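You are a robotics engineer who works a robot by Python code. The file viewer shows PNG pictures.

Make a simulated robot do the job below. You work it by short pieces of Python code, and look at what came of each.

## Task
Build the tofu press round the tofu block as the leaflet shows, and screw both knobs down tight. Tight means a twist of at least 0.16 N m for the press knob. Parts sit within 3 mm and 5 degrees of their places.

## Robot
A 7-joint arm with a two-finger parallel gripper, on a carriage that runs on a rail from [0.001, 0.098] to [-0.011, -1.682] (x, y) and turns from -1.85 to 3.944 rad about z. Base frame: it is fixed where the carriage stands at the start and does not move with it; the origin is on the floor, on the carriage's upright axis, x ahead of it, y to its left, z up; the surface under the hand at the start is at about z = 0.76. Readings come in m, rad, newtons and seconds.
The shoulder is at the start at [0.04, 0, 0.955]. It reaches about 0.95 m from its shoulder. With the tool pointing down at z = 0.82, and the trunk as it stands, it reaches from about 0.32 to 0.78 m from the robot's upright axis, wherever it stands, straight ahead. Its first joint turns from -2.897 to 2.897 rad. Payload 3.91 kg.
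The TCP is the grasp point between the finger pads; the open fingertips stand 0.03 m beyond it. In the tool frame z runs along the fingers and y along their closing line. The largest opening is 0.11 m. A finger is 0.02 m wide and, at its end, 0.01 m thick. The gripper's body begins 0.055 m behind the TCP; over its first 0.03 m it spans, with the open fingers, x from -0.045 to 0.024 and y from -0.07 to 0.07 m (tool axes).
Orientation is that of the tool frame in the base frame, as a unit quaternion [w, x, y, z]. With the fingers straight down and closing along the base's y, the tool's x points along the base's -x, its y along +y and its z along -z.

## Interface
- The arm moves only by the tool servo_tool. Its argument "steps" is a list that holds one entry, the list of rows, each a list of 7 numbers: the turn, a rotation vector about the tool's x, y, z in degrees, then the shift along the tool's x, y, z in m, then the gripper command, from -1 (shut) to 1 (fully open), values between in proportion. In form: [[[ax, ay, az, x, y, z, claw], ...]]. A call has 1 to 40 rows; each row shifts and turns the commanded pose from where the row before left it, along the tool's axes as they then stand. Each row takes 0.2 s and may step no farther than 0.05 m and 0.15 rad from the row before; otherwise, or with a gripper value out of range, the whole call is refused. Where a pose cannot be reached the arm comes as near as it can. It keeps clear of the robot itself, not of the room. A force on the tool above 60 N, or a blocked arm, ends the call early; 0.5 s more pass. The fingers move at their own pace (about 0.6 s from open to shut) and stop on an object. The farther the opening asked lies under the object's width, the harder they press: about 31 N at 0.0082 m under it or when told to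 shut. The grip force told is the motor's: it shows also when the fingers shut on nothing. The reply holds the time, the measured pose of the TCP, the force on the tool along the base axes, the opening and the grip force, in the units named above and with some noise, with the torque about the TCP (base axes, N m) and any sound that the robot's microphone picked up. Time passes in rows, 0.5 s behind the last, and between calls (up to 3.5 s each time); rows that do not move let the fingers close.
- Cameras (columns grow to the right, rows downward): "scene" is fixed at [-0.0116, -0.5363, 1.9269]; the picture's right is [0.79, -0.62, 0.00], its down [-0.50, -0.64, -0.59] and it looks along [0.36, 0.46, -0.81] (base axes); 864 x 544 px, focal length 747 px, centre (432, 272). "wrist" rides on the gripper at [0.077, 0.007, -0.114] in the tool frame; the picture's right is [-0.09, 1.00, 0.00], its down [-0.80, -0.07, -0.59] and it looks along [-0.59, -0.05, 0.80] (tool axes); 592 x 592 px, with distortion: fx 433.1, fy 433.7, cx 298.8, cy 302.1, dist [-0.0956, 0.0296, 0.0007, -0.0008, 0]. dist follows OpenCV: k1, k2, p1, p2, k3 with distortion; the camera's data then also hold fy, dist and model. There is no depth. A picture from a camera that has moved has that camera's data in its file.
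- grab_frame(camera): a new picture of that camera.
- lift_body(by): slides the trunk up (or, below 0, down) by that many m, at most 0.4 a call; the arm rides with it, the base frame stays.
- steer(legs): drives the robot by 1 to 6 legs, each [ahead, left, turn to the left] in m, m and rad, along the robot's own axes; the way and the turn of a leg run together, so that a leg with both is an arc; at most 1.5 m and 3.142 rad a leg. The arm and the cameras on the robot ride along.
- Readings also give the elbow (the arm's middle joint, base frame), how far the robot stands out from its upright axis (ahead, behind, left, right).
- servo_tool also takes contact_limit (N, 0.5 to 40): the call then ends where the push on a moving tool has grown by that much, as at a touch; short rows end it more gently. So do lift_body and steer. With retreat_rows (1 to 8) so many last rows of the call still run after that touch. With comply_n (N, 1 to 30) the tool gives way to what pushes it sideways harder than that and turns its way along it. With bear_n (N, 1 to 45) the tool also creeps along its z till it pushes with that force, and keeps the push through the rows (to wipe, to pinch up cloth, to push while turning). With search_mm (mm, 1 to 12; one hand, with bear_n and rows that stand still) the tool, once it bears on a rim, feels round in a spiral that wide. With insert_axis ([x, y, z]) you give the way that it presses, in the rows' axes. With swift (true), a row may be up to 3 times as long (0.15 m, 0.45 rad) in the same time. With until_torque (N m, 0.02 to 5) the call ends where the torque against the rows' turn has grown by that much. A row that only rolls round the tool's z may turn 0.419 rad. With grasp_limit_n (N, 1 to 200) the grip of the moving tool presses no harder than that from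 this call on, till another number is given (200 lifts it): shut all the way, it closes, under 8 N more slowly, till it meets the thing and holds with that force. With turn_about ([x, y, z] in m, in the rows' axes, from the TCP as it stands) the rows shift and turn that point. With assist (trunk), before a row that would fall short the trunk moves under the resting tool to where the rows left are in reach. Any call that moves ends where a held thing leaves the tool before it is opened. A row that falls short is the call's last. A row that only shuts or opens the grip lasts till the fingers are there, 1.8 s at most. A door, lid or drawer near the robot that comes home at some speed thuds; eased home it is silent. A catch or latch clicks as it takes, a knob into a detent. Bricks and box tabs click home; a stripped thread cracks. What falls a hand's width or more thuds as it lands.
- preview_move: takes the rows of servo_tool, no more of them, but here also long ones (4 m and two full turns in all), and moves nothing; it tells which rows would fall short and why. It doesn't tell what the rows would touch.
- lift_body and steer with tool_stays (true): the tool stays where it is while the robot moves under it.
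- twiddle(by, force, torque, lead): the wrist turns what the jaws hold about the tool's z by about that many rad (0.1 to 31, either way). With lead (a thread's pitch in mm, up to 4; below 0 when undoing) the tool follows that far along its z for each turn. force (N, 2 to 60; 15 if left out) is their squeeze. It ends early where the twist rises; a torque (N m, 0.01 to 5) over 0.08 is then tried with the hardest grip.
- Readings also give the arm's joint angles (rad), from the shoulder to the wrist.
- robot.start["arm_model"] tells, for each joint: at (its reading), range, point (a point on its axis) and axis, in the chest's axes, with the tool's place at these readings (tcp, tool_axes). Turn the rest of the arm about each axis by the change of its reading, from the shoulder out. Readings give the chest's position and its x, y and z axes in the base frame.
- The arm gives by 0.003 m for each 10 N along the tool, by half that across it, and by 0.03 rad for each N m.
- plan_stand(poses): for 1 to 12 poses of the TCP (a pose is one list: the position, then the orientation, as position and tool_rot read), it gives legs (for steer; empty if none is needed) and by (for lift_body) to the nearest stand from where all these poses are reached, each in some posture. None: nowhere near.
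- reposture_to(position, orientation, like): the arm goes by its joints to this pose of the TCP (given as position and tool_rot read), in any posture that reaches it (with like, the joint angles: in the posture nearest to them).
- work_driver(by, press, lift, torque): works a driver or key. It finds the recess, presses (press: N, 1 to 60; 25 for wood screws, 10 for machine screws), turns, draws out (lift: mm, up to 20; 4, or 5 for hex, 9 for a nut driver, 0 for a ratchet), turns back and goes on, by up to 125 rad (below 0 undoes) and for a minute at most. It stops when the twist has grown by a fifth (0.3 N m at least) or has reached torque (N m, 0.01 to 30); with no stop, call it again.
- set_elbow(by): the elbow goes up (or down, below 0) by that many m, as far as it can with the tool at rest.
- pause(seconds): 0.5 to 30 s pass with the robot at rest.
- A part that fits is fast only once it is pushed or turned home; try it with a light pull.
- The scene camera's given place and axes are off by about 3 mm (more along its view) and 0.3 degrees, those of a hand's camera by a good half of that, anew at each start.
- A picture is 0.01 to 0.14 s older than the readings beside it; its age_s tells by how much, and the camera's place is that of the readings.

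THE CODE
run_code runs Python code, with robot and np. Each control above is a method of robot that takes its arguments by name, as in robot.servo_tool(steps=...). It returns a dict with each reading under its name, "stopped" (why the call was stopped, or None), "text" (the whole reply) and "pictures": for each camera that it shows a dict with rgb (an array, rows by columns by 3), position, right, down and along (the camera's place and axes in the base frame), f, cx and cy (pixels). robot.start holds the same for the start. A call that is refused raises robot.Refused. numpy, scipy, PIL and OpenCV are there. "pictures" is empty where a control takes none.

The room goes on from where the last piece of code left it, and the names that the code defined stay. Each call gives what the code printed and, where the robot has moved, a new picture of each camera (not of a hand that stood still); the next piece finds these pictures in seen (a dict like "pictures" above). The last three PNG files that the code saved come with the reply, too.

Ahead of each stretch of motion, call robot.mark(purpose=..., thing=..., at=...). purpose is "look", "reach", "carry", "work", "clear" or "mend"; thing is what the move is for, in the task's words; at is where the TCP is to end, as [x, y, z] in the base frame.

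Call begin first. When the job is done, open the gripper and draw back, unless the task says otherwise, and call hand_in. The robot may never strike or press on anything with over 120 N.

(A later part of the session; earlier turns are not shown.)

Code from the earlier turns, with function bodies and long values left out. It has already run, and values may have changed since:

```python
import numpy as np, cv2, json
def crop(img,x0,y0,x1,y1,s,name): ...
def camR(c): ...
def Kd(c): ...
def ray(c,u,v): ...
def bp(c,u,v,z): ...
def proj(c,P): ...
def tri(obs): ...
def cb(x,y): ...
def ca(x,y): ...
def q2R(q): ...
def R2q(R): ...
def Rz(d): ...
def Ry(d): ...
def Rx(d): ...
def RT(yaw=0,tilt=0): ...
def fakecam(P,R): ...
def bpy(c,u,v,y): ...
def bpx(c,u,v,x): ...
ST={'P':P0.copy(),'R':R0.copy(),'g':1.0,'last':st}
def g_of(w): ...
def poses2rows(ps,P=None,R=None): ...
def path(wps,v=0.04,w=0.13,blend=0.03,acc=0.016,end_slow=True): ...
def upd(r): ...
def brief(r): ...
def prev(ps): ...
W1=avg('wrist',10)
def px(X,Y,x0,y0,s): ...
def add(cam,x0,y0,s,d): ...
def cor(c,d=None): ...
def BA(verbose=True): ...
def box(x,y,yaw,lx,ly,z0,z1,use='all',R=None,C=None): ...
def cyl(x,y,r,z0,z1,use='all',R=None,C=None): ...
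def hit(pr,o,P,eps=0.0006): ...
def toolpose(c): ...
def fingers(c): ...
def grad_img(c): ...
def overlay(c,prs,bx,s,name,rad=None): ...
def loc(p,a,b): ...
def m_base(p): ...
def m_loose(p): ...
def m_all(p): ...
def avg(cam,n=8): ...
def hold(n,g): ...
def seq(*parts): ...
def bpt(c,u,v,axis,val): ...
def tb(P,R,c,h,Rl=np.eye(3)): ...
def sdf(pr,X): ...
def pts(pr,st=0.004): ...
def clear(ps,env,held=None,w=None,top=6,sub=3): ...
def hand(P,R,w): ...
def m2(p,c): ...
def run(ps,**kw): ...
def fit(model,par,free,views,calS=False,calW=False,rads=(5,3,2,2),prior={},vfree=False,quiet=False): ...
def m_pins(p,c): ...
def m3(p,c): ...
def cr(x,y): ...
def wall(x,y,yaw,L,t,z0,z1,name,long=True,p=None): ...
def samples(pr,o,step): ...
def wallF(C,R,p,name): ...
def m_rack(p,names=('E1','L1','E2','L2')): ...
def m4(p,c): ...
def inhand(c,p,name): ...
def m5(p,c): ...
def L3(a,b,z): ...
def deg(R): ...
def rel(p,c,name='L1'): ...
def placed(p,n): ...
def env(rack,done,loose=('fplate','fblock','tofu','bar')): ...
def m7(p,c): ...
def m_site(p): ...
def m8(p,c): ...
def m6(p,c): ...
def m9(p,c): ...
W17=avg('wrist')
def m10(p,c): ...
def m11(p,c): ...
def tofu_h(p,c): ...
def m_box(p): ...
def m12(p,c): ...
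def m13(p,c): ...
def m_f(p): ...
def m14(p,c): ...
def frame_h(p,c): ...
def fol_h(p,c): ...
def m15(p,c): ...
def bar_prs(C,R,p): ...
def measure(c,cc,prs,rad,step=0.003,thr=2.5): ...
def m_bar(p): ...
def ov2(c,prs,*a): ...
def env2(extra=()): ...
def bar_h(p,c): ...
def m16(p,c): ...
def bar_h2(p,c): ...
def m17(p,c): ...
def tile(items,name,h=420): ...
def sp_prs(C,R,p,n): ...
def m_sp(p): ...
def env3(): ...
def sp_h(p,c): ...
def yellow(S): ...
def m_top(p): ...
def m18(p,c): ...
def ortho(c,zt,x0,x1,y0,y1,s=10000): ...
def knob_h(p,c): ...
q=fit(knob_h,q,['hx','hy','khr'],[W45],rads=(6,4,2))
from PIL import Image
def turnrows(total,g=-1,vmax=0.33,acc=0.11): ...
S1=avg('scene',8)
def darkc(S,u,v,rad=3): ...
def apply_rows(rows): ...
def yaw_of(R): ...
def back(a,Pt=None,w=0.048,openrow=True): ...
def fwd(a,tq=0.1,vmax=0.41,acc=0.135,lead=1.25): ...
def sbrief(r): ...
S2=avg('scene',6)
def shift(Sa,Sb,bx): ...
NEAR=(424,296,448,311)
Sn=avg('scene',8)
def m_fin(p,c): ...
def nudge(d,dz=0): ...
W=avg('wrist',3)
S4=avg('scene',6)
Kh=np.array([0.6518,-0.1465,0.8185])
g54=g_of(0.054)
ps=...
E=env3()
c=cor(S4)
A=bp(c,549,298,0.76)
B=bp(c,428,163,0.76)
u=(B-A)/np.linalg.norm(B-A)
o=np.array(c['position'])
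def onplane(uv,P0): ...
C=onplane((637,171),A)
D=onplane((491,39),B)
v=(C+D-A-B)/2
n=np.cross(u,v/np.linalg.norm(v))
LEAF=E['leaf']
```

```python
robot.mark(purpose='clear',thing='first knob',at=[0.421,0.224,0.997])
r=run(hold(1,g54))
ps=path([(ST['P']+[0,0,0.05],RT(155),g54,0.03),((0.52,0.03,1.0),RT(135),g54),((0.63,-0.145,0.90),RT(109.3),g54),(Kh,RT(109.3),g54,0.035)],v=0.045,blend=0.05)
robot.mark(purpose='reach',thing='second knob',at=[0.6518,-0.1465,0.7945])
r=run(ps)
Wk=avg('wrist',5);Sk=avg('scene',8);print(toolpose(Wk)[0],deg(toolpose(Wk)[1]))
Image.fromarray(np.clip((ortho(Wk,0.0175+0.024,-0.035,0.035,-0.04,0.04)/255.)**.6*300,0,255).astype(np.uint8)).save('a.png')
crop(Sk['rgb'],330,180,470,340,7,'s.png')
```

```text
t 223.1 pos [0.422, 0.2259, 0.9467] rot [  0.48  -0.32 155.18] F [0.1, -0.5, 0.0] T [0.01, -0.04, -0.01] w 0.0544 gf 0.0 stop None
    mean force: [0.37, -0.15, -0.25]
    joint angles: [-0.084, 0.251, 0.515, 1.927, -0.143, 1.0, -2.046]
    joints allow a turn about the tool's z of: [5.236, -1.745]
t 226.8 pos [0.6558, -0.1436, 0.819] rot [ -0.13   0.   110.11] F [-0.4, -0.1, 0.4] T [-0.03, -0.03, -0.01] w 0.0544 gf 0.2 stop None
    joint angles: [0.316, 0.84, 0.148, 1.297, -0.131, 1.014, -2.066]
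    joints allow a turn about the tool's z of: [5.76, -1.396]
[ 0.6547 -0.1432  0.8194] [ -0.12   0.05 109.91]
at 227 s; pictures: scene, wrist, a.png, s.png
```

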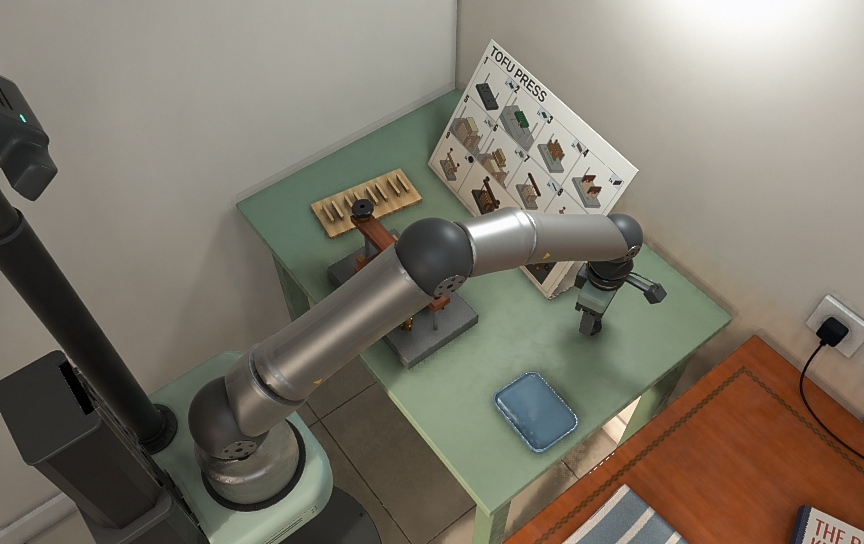

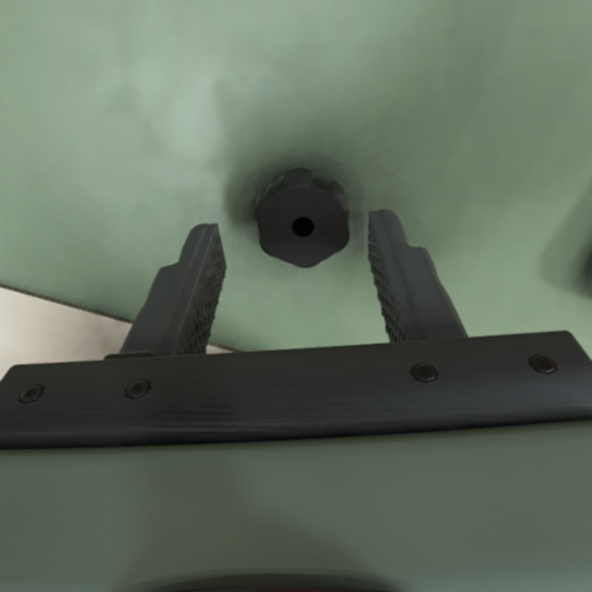

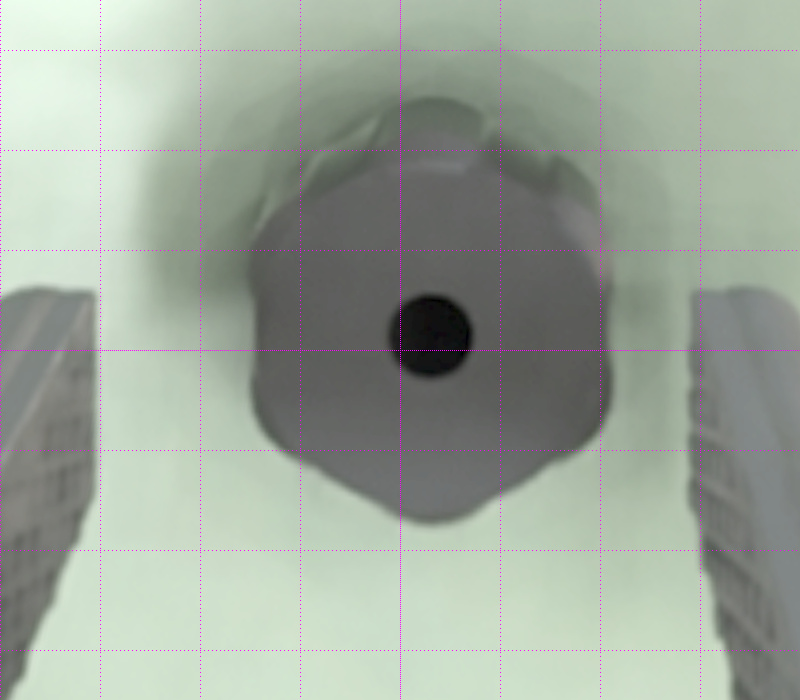

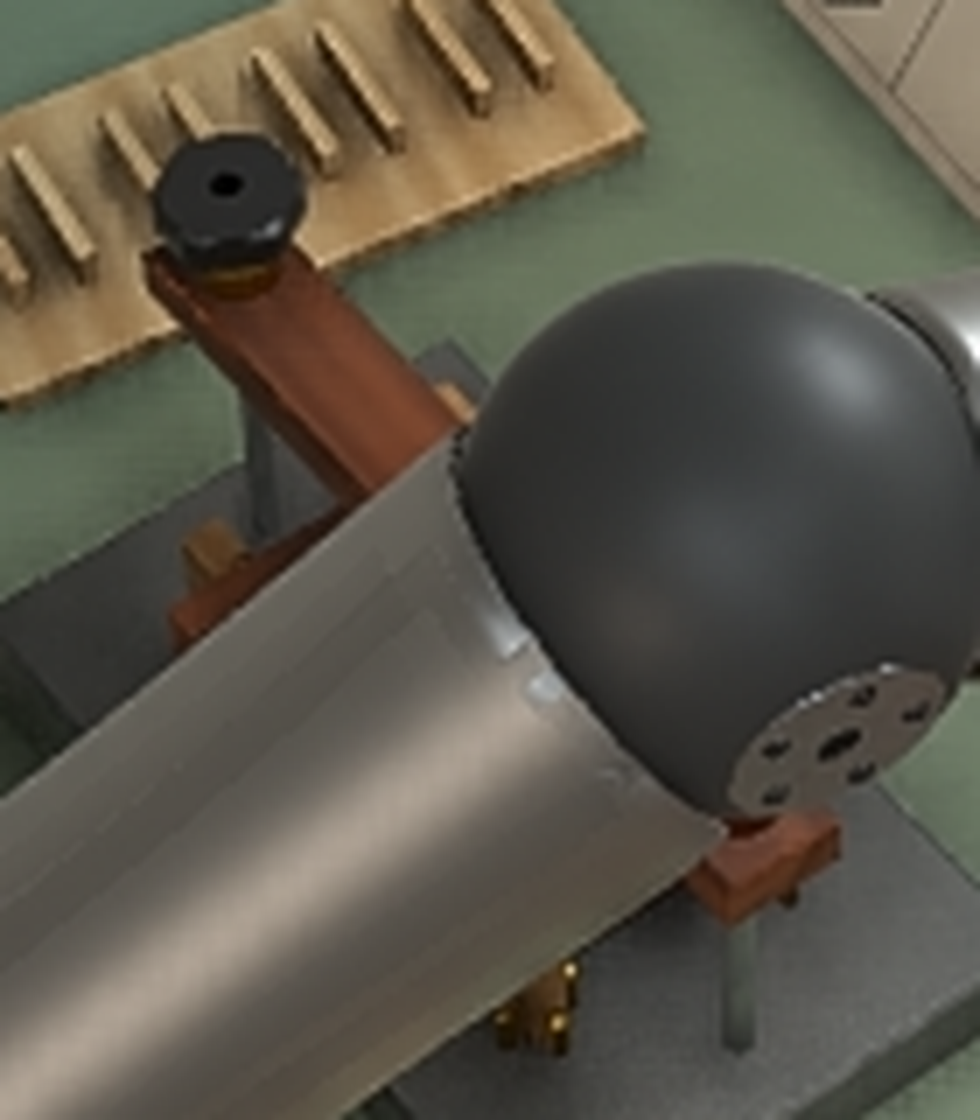

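```python
qk=dict(q,hx=0.0014,hy=0.003,hz=0.0415)
qk=fit(knob_h,qk,['hx','hy','khr'],[Wk],rads=(2,2))
P,R=toolpose(Wk);Hh=P+R@[qk['hx'],qk['hy'],qk['hz']];uvw=proj(cor(Wk),[Hh])[0]
crop(S4['rgb'],575,308,607,340,24,'a.png')
def m_k2(p):
    return {'kh':dict(cyl(p['kx'],p['ky'],p['khr'],p['kz']-1e-4,p['kz'],'top'),ghost=1,noocc=1)}
k2=fit(m_k2,dict(kx=Hh[0],ky=Hh[1],kz=Hh[2],khr=.0041),['kx','ky','kz'],[Wk,S4,S1,Sn],rads=(2,1.5,1.5))
print(Hh,darkc(S4,591,323),darkc(S1,591,323),proj(cor(S4),[[k2['kx'],k2['ky'],k2['kz']]]))
print('knob1',darkc(Sk,362,206))
```

```text
fit {0: (26, 0.03)}
hx=0.0014(0.0001), hy=0.0030(0.0001), khr=0.0042(0.0001)
fit {0: (25, 0.17), 1: (19, 0.44), 2: (19, 0.45), 3: (19, 0.45)}
kx=0.6523(0.0001), ky=-0.1453(0.0002), kz=0.7772(0.0004)
[ 0.6524 -0.1456  0.7779] (np.float64(591.1982415080017), np.float64(322.5040166993485)) (np.float64(591.1919414843306), np.float64(322.5058957059083)) [[590.9847 322.7284]]
knob1 (np.float64(361.8421759570181), np.float64(205.92411014103425))
at 227 s; pictures: a.png
```

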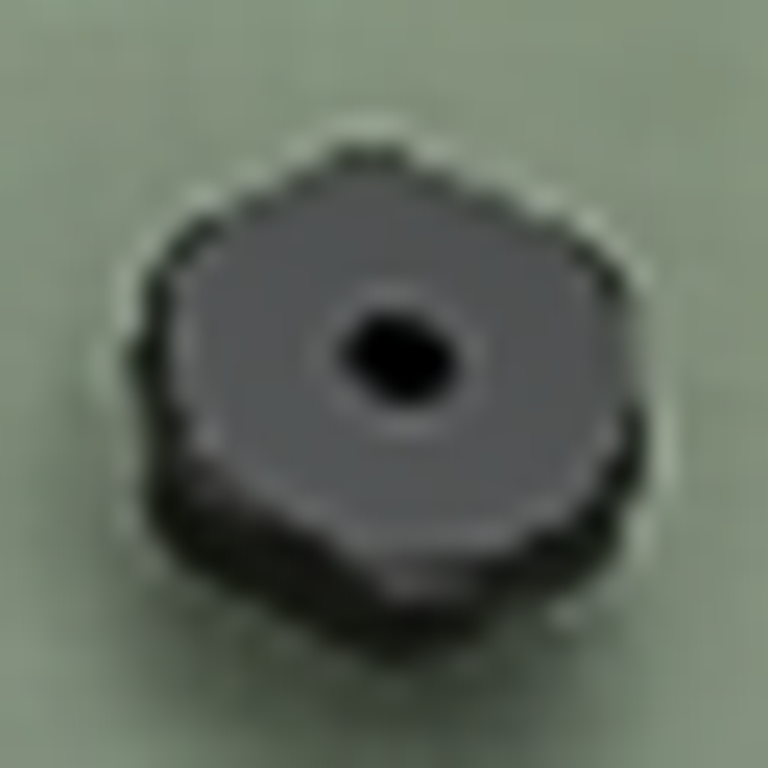

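```python
names=[k for k,v in globals().items() if isinstance(v,dict) and 'rgb' in v and 'dist' in v and k[0]=='W']
ctr=(A+B+C+D)/4
th=[]
for k in names:
    v=globals()[k];th.append(cv2.putText(cv2.resize(v['rgb'],(148,148),interpolation=cv2.INTER_AREA),k,(3,14),0,0.5,(255,255,0),1))
while len(th)%9: th.append(np.zeros_like(th[0]))
Image.fromarray(np.vstack([np.hstack(th[i:i+9]) for i in range(0,len(th),9)])).save('a.png')
Sl=np.mean([s['rgb'].astype(float) for s in (S1,S2,S4,Sn)],0)
cs=cor(S4);xs=np.linspace(0,1,1400);ys=np.linspace(0,1,1000);X,Y=np.meshgrid(xs,ys)
PP=(D[None,None]*(1-X[...,None])+C*X[...,None])*(1-Y[...,None])+(B*(1-X[...,None])+A*X[...,None])*Y[...,None]
uv=proj(cs,PP.reshape(-1,3)).astype(np.float32).reshape(1000,1400,2)
Image.fromarray(np.clip((cv2.remap(Sl.astype(np.float32),uv[...,0],uv[...,1],cv2.INTER_LANCZOS4).clip(0,255)/255)**.75*290,0,255).astype(np.uint8)).save('b.png')
```

```text
at 227 s; pictures: a.png, b.png
```

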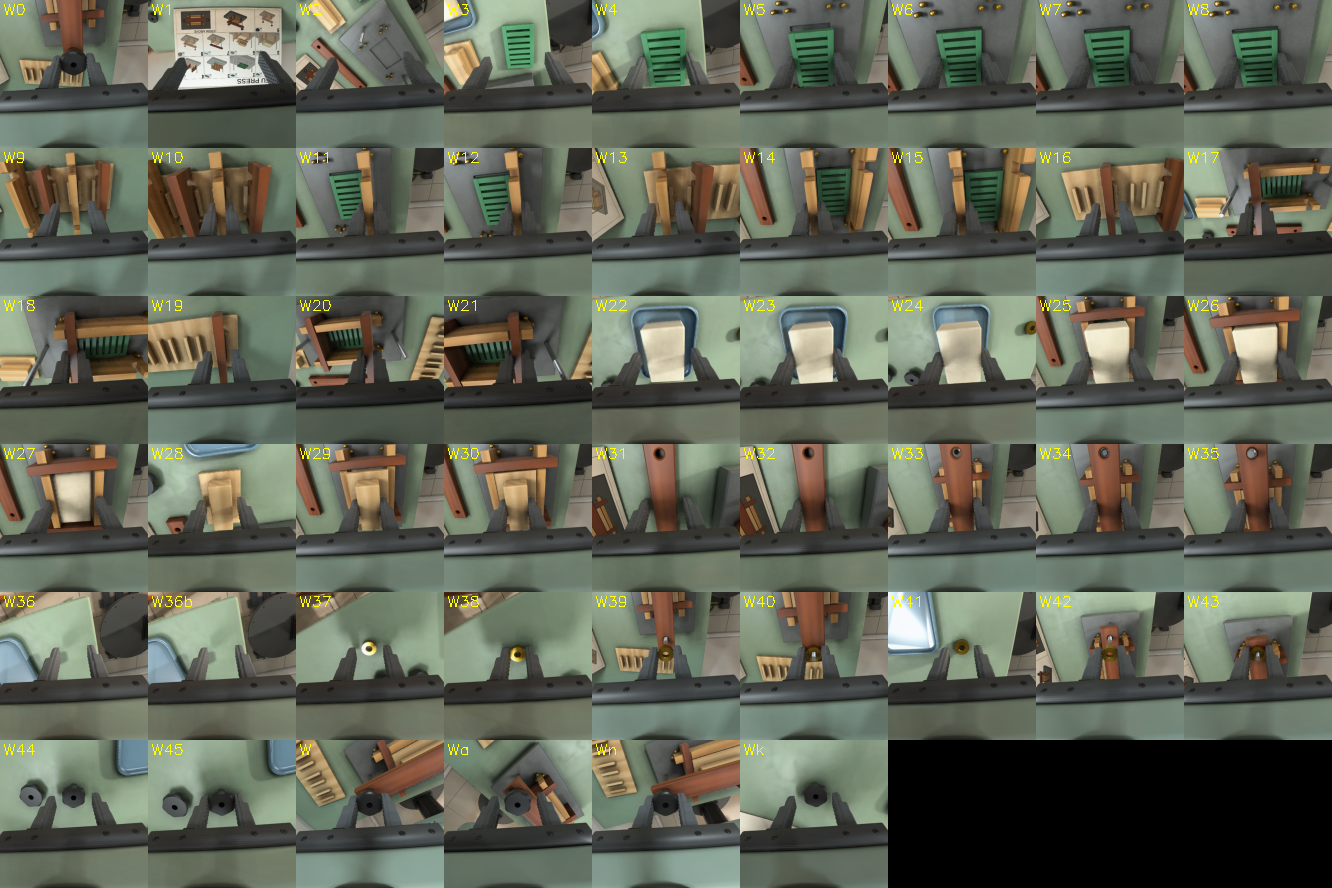

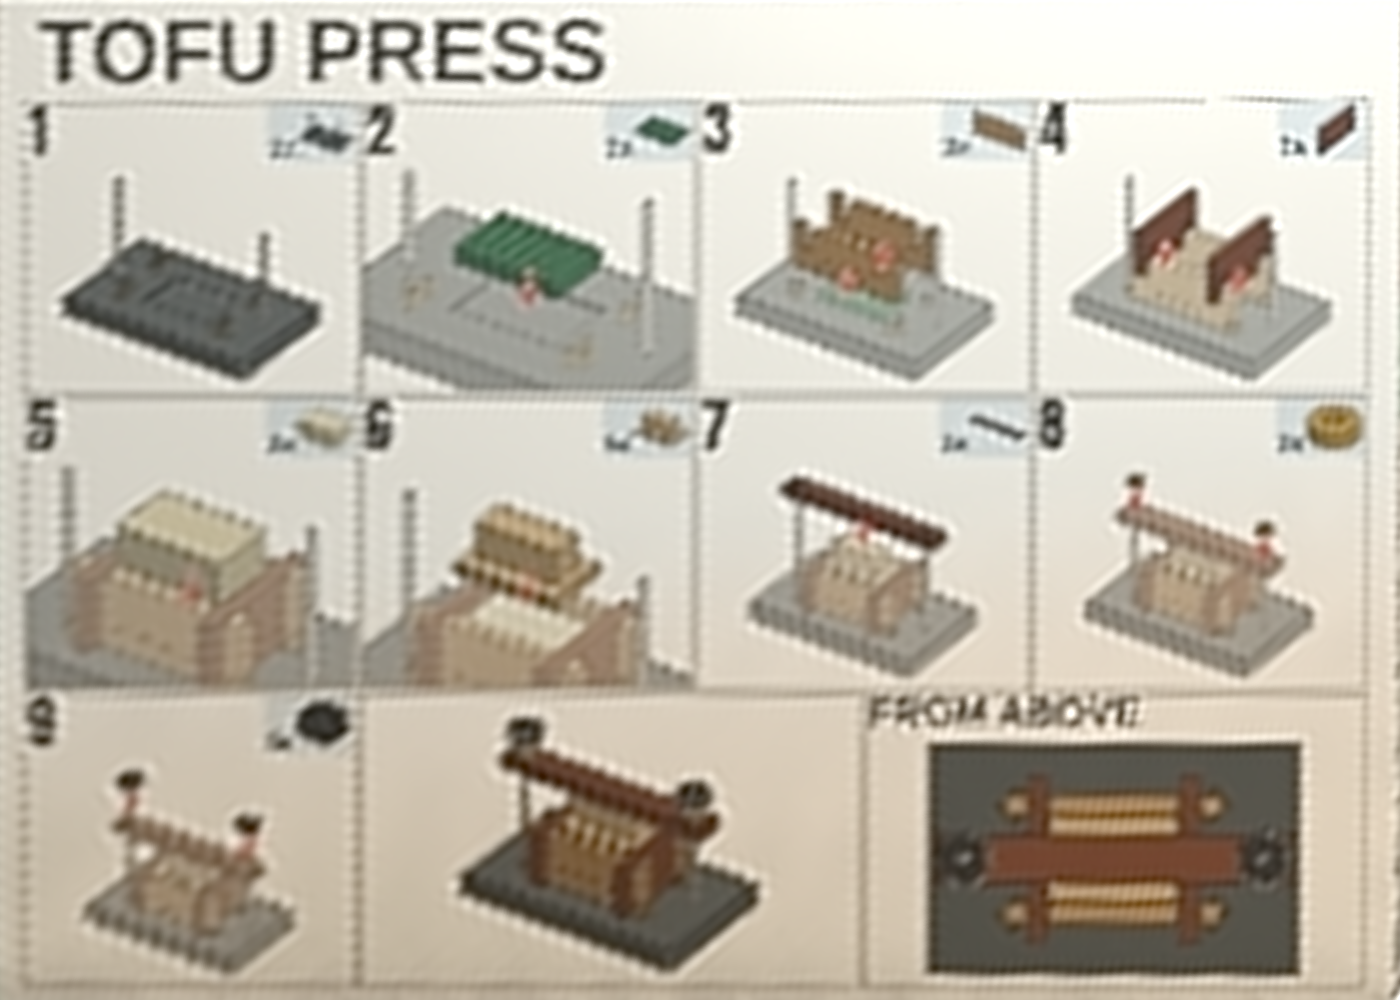

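```python
im=W1['rgb'][::-1,::-1]
Image.fromarray(im).save('a.png')
im2=np.clip((im/255.)**.7*280,0,255).astype(np.uint8)
crop(im2,60,460,330,580,5,'b.png')
crop(np.clip((W17['rgb']/255.)**.6*300,0,255).astype(np.uint8),30,270,250,380,6,'c.png')
```

```text
at 227 s; pictures: a.png, b.png, c.png
```

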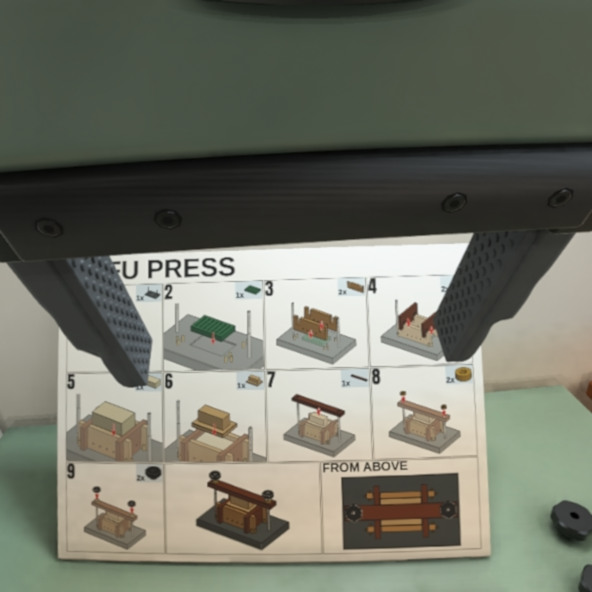

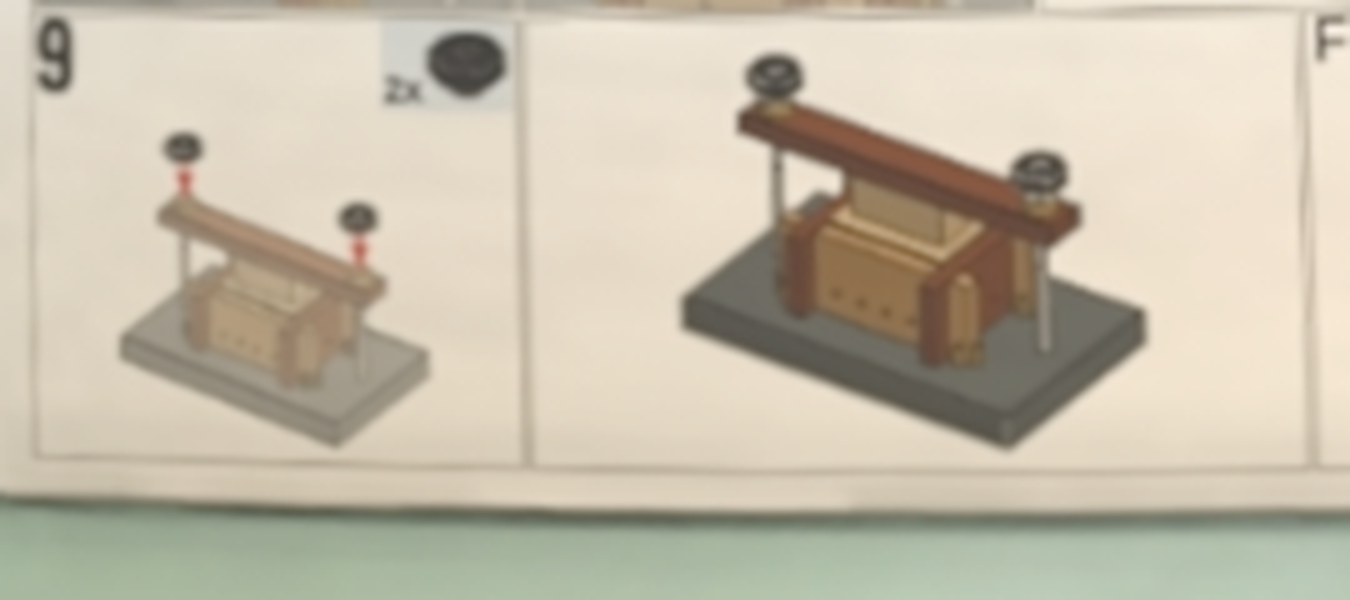

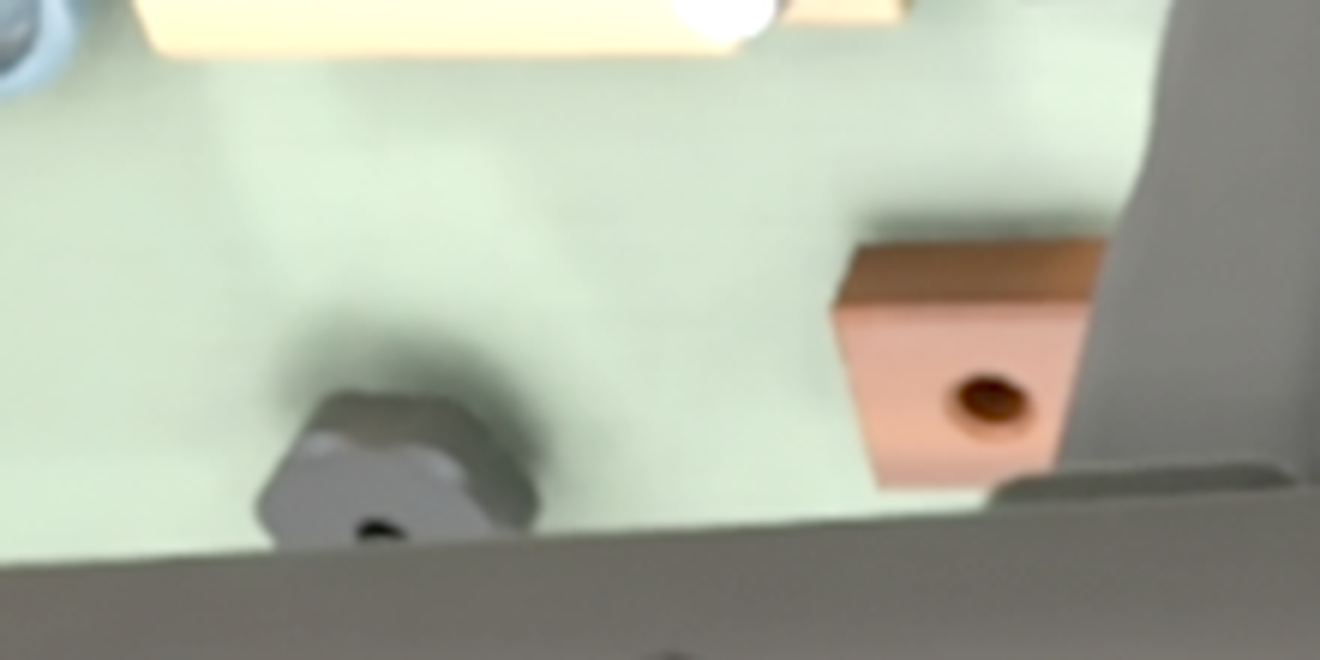

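```python
crop(np.clip((im/255.)**.5*330,0,255).astype(np.uint8),540,485,592,560,14,'a.png')
K_,d_=Kd(W1)
# undistort + rectify the page with its cell corners
def und(u,v): return cv2.undistortPoints(np.array([[[591-u,591-v]]],float),K_,d_)[0,0]
c1=cor(W1)
pg=lambda x,y:(D*(1-x)+C*x)*(1-y)+(B*(1-x)+A*x)*y
xs=np.linspace(0.31,0.57,1300);ys=np.linspace(0.69,1.0,1150);X,Y=np.meshgrid(xs,ys)
uv=proj(c1,pg(X[...,None],Y[...,None]).reshape(-1,3)).astype(np.float32).reshape(*X.shape,2)
LF=np.clip((cv2.remap(W1['rgb'].astype(np.float32),uv[...,0],uv[...,1],cv2.INTER_LANCZOS4).clip(0,255)/255)**.6*300,0,255).astype(np.uint8)
Image.fromarray(LF).save('b.png')
xs=np.linspace(0.18,0.27,900);ys=np.linspace(0.68,0.78,740);X,Y=np.meshgrid(xs,ys)
uv=proj(c1,pg(X[...,None],Y[...,None]).reshape(-1,3)).astype(np.float32).reshape(*X.shape,2)
Image.fromarray(np.clip((cv2.remap(W1['rgb'].astype(np.float32),uv[...,0],uv[...,1],cv2.INTER_LANCZOS4).clip(0,255)/255)**.5*330,0,255).astype(np.uint8)).save('c.png')
print(np.linalg.norm(B-A),np.linalg.norm(v if isinstance(v,np.ndarray) else C-A),W1['position'])
```

```text
0.41804286847614686 0.2966595296921397 [0.3967 0.1382 1.1608]
at 227 s; pictures: a.png, b.png, c.png
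```

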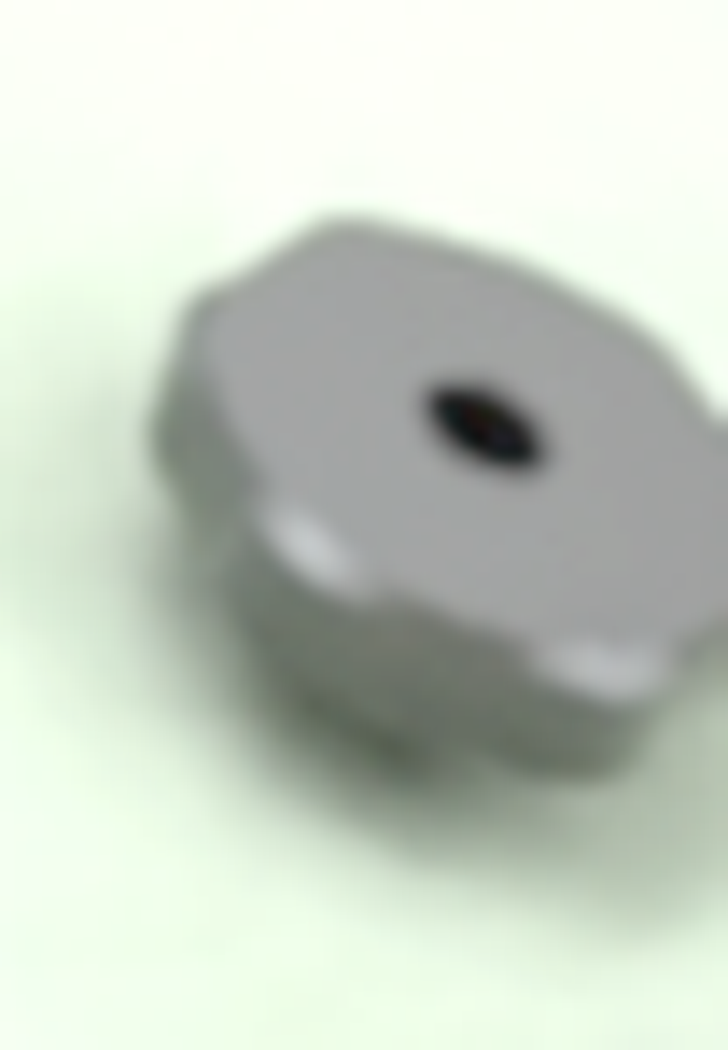

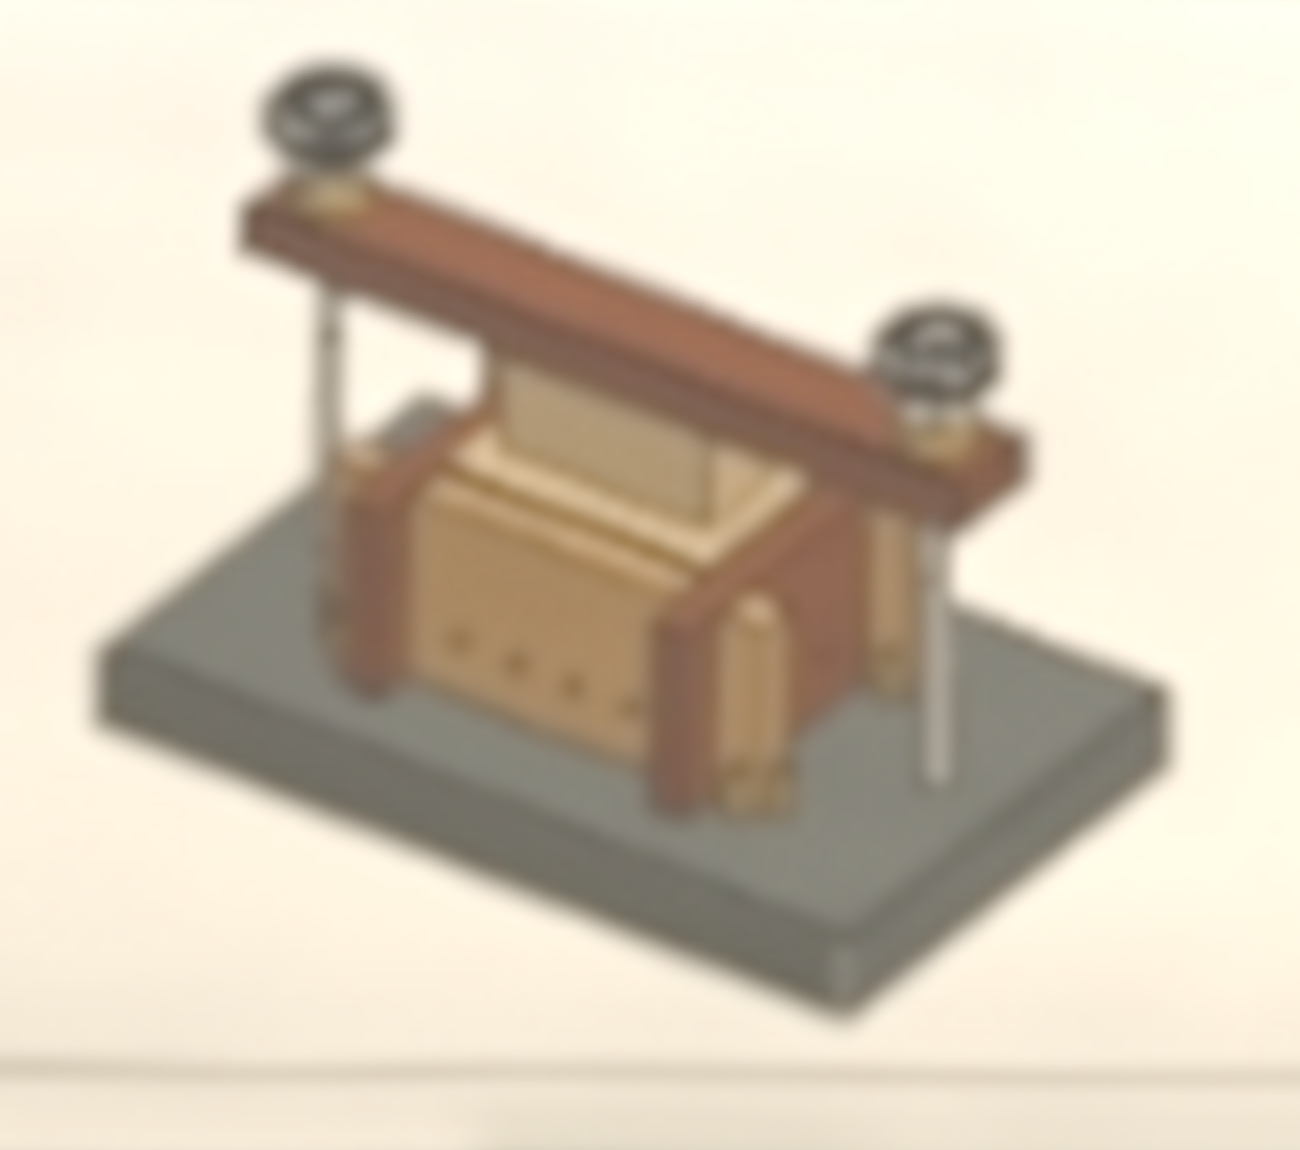

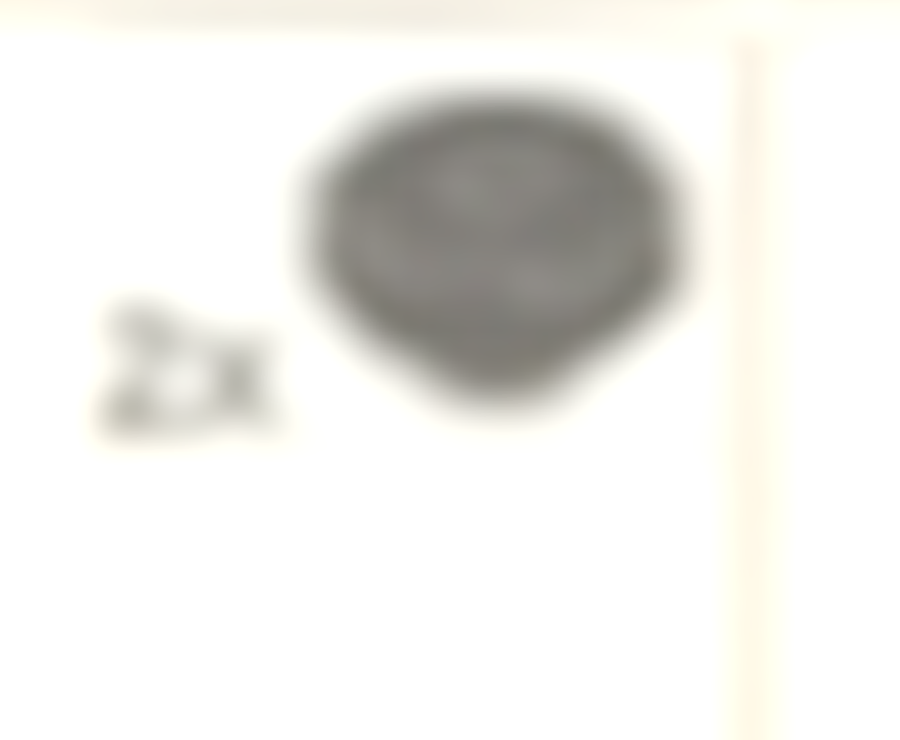

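```python
from scipy.ndimage import gaussian_filter
xs=np.linspace(0.31,0.57,1300);ys=np.linspace(0.69,1.0,1150);X,Y=np.meshgrid(xs,ys)
uv=proj(c1,pg(X[...,None],Y[...,None]).reshape(-1,3)).astype(np.float32).reshape(*X.shape,2)
raw=(W1['rgb']/255.)**1.0
sh_=raw+1.0*(raw-gaussian_filter(raw,(1,1,0)))
LF=np.clip((cv2.remap(sh_.astype(np.float32),uv[...,0],uv[...,1],cv2.INTER_LANCZOS4).clip(0,1))**.6*300,0,255).astype(np.uint8)
# affine camera from the base's top corners (mm, base centre; X across, Y along)
hx_,hy_=79.2,128.4
obj=np.array([[-hx_,hy_],[-hx_,-hy_],[hx_,-hy_],[hx_,hy_]]);img=np.array([[100,652],[845,938],[1168,688],[428,396]],float)
M=np.linalg.lstsq(np.c_[obj,np.ones(4)],img,rcond=None)[0];print(M,np.c_[obj,np.ones(4)]@M-img)
sx=np.hypot(M[0,0],M[1,0]);sy=np.hypot(M[0,1],M[1,1]);asp=(1150/(0.31*297))/(1300/(0.26*420));sel=sy/(sx*asp);kz=sx*asp*np.sqrt(1-sel**2);print(sx,sel,kz)
def pj(x,y,z): u=np.array([x,y,1])@M;return int(round(u[0])),int(round(u[1]-kz*z))
im=LF.copy()
def rect(x0,x1,y0,y1,z,col):
    c_=[pj(x0,y0,z),pj(x1,y0,z),pj(x1,y1,z),pj(x0,y1,z)]
    for a,b in zip(c_,c_[1:]+c_[:1]): cv2.line(im,a,b,col,1,cv2.LINE_AA)
def circ(y,r,z,col):
    cv2.polylines(im,[np.array([pj(r*np.cos(t),y+r*np.sin(t),z) for t in np.linspace(0,6.283,40)])],True,col,1,cv2.LINE_AA)
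rect(-hx_,hx_,-hy_,hy_,0,(0,0,255));rect(-hx_,hx_,-hy_,hy_,-29,(0,0,255))
for s in(-1,1):
    rect(-57.5,57.5,s*47,s*59,59.3,(0,255,255));rect(-57.5,57.5,s*47,s*59,0,(0,255,255))
    circ(s*104.2,4,0,(255,0,0));circ(s*104.2,11.8,119,(255,255,0));circ(s*104.2,19,141,(255,0,255));circ(s*104.2,4.2,141,(255,0,255));circ(s*104.2,19.5,128,(255,0,255))
rect(-16.7,16.7,-124.2,124.2,111,(0,255,0));rect(-16.7,16.7,-124.2,124.2,93.5,(0,255,0));rect(-29.6,29.6,-45.5,45.5,62.5,(255,255,255))
Image.fromarray(im).save('a.png');Image.fromarray(LF).save('b.png')
```

```text
[[  2.0549  -1.5972]
 [ -2.8914  -1.1254]
 [635.25   668.5   ]] [[ 1.25 -1.5 ]
 [-1.25  1.5 ]
 [ 1.25 -1.5 ]
 [-1.25  1.5 ]]
3.547202868287652 0.5249903816379905 3.1675958426039728
at 227 s; pictures: a.png, b.png
```

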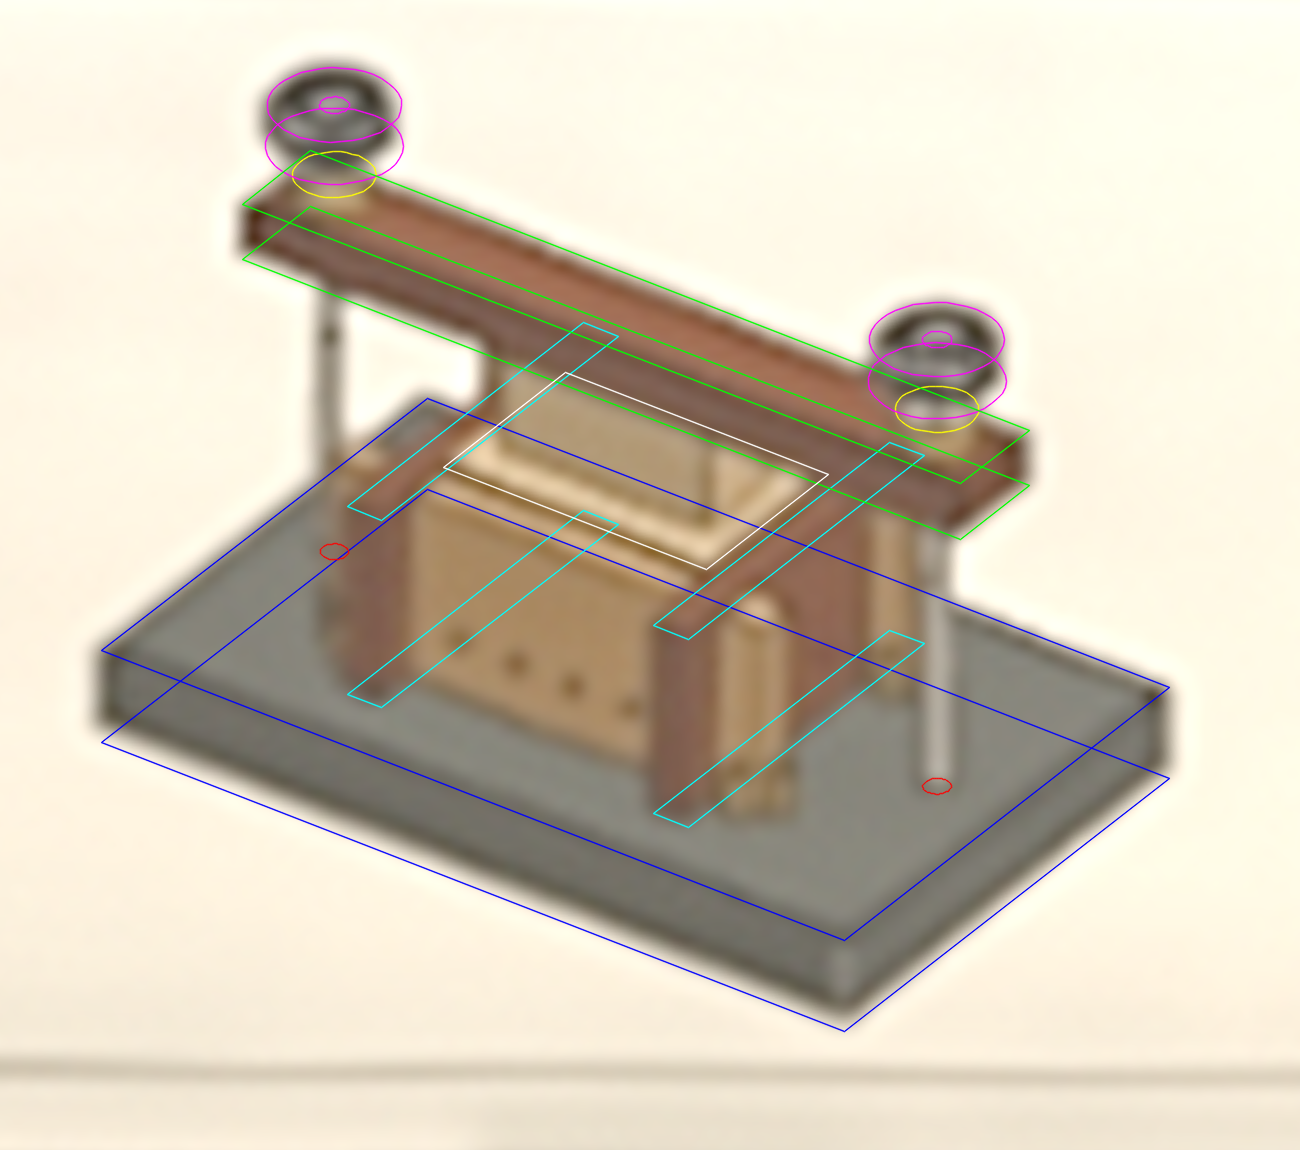

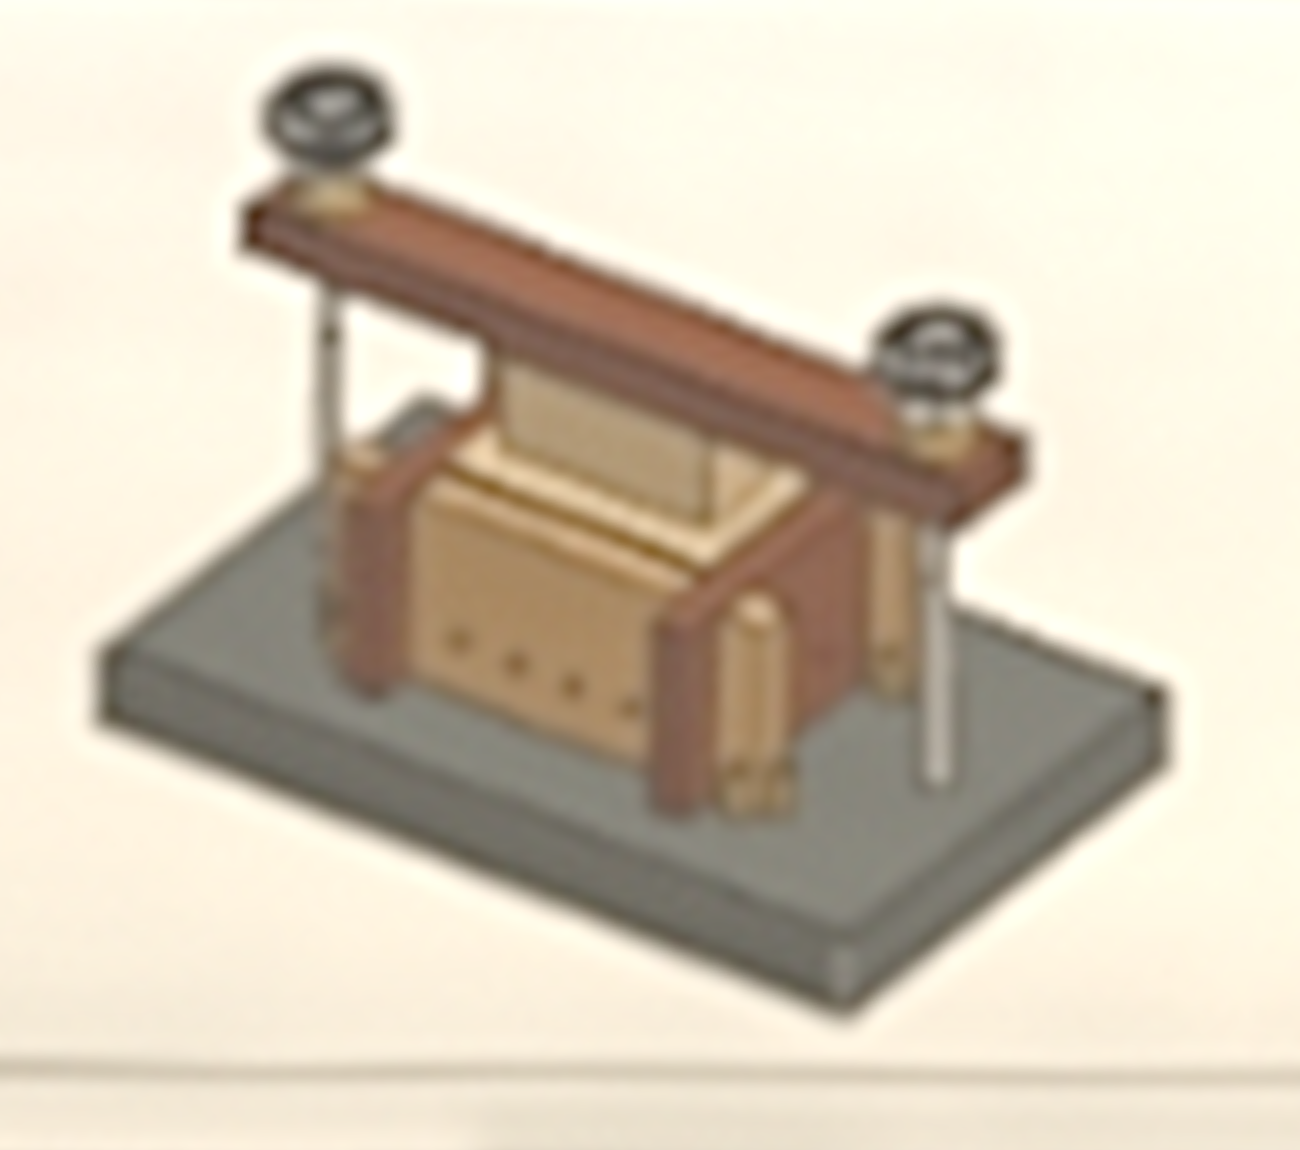

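```python
ST['P']=np.array([0.6537,-0.1439,0.8182]);ST['R']=RT(110.0)
d=ST['R']@np.array([0.0007,0.003,0])
G=ST['P']+d;G[2]=0.7945
ps=path([(ST['P']+d*0.9+[0,0,-0.008],None,g_of(0.050),0.008),(G,None,g_of(0.047),0.01)],blend=0.004)
r=run(ps)
Wg=avg('wrist',4);qg=fit(knob_h,dict(q),['hx','hy','khr'],[Wg],rads=(4,2,2));print(toolpose(Wg)[0])
```

```text
t 228.0 pos [0.6526, -0.1449, 0.7964] rot [ -0.27  -0.13 110.04] F [0.4, -0.8, -0.7] T [0.01, -0.02, -0.05] w 0.0474 gf 0.0 stop None
    joint angles: [0.321, 0.864, 0.147, 1.319, -0.136, 0.965, -2.066]
    joints allow a turn about the tool's z of: [5.76, -1.396]
fit {0: (26, 0.02)}
hx=0.0004(0.0001), hy=-0.0003(0.0001), khr=0.0042(0.0001)
[ 0.6532 -0.1464  0.7965]
at 228 s; pictures: scene, wrist
```

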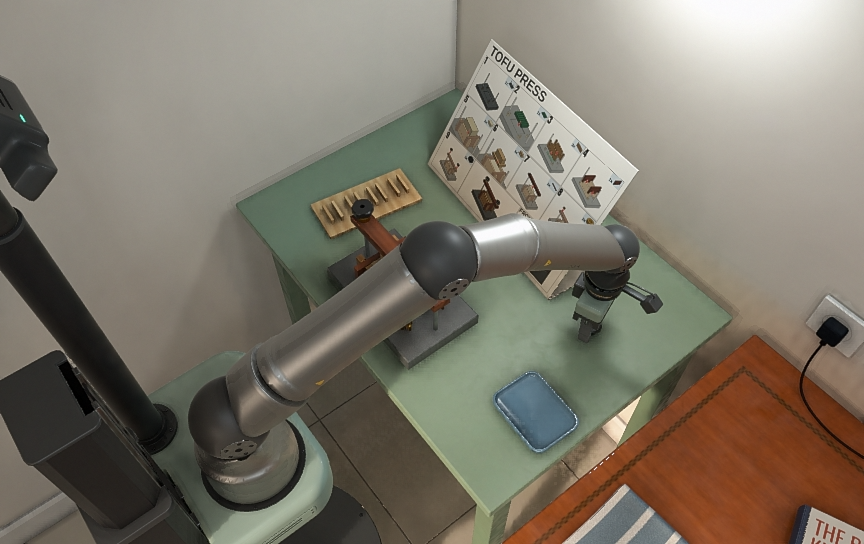

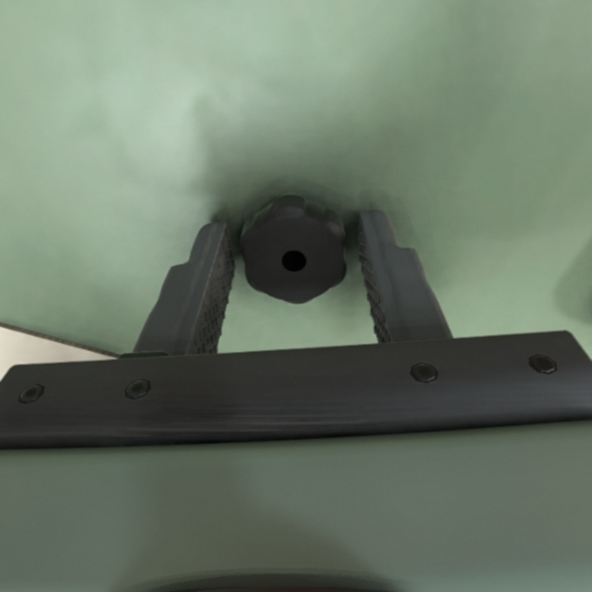

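```python
r=run(hold(1,-1))
H2=np.array([0.4192,0.0140,1.010])
ps=path([(ST['P']+[-0.002,0,0.06],None,-1,0.035),((0.55,-0.105,0.97),RT(122),-1),((0.44,-0.005,1.02),RT(140),-1),(H2,RT(140),-1,0.03)],v=0.045,blend=0.06)
E=env3();E['k1']=box(.4208,.223,0,.04,.04,.912,.931);E['leaf']=LEAF
clear(ps,E,held=((0,0,0.027),(0.02,0.02,0.0095)),w=0.037)
pv=prev(ps)
if 0.033<r['gripper_width']<0.039 and 'every row' in pv['text']:
    robot.mark(purpose='carry',thing='second knob',at=[0.4195,0.014,0.953])
    r=run(ps)
    Wh=avg('wrist',5);print(toolpose(Wh)[0],deg(toolpose(Wh)[1]))
    crop(Wh['rgb'],200,130,400,330,4,'w.png')
    qh=fit(knob_h,dict(q),['hx','hy','khr'],[Wh],rads=(4,2,2));print(proj(cor(Wh),[[0.4195,0.0144,0.9172]]))
```

```text
t 229.0 pos [0.6527, -0.1449, 0.7963] rot [ -0.27  -0.13 110.04] F [0.4, -0.9, -0.7] T [0.0, 0.03, 0.04] w 0.0367 gf 30.9 stop None
    mean force: [-0.27, 0.17, 0.12]
    joint angles: [0.321, 0.864, 0.147, 1.319, -0.136, 0.965, -2.066]
    joints allow a turn about the tool's z of: [5.76, -1.396]
n 12 clear: [(('body2', 'leaf'), np.float64(15.1), 0), (('body', 'leaf'), np.float64(21.8), 0)]
12 every row is in reach
t 231.9 pos [0.4196, 0.0152, 1.0099] rot [ -0.45  -0.3  140.01] F [-1.2, 0.6, 0.7] T [0.01, 0.0, 0.02] w 0.0367 gf 30.4 stop None
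    joint angles: [0.339, 0.003, 0.379, 2.012, 0.0, 1.121, -2.403]
    joints allow a turn about the tool's z of: [5.411, -0.524]
[0.4207 0.0146 1.0108] [ -0.21  -0.08 139.99]
fit {0: (26, 0.04)}
hx=0.0003(0.0001), hy=-0.0001(0.0001), khr=0.0042(0.0001)
[[298.829 184.491]]
at 232 s; pictures: scene, wrist, w.png
```

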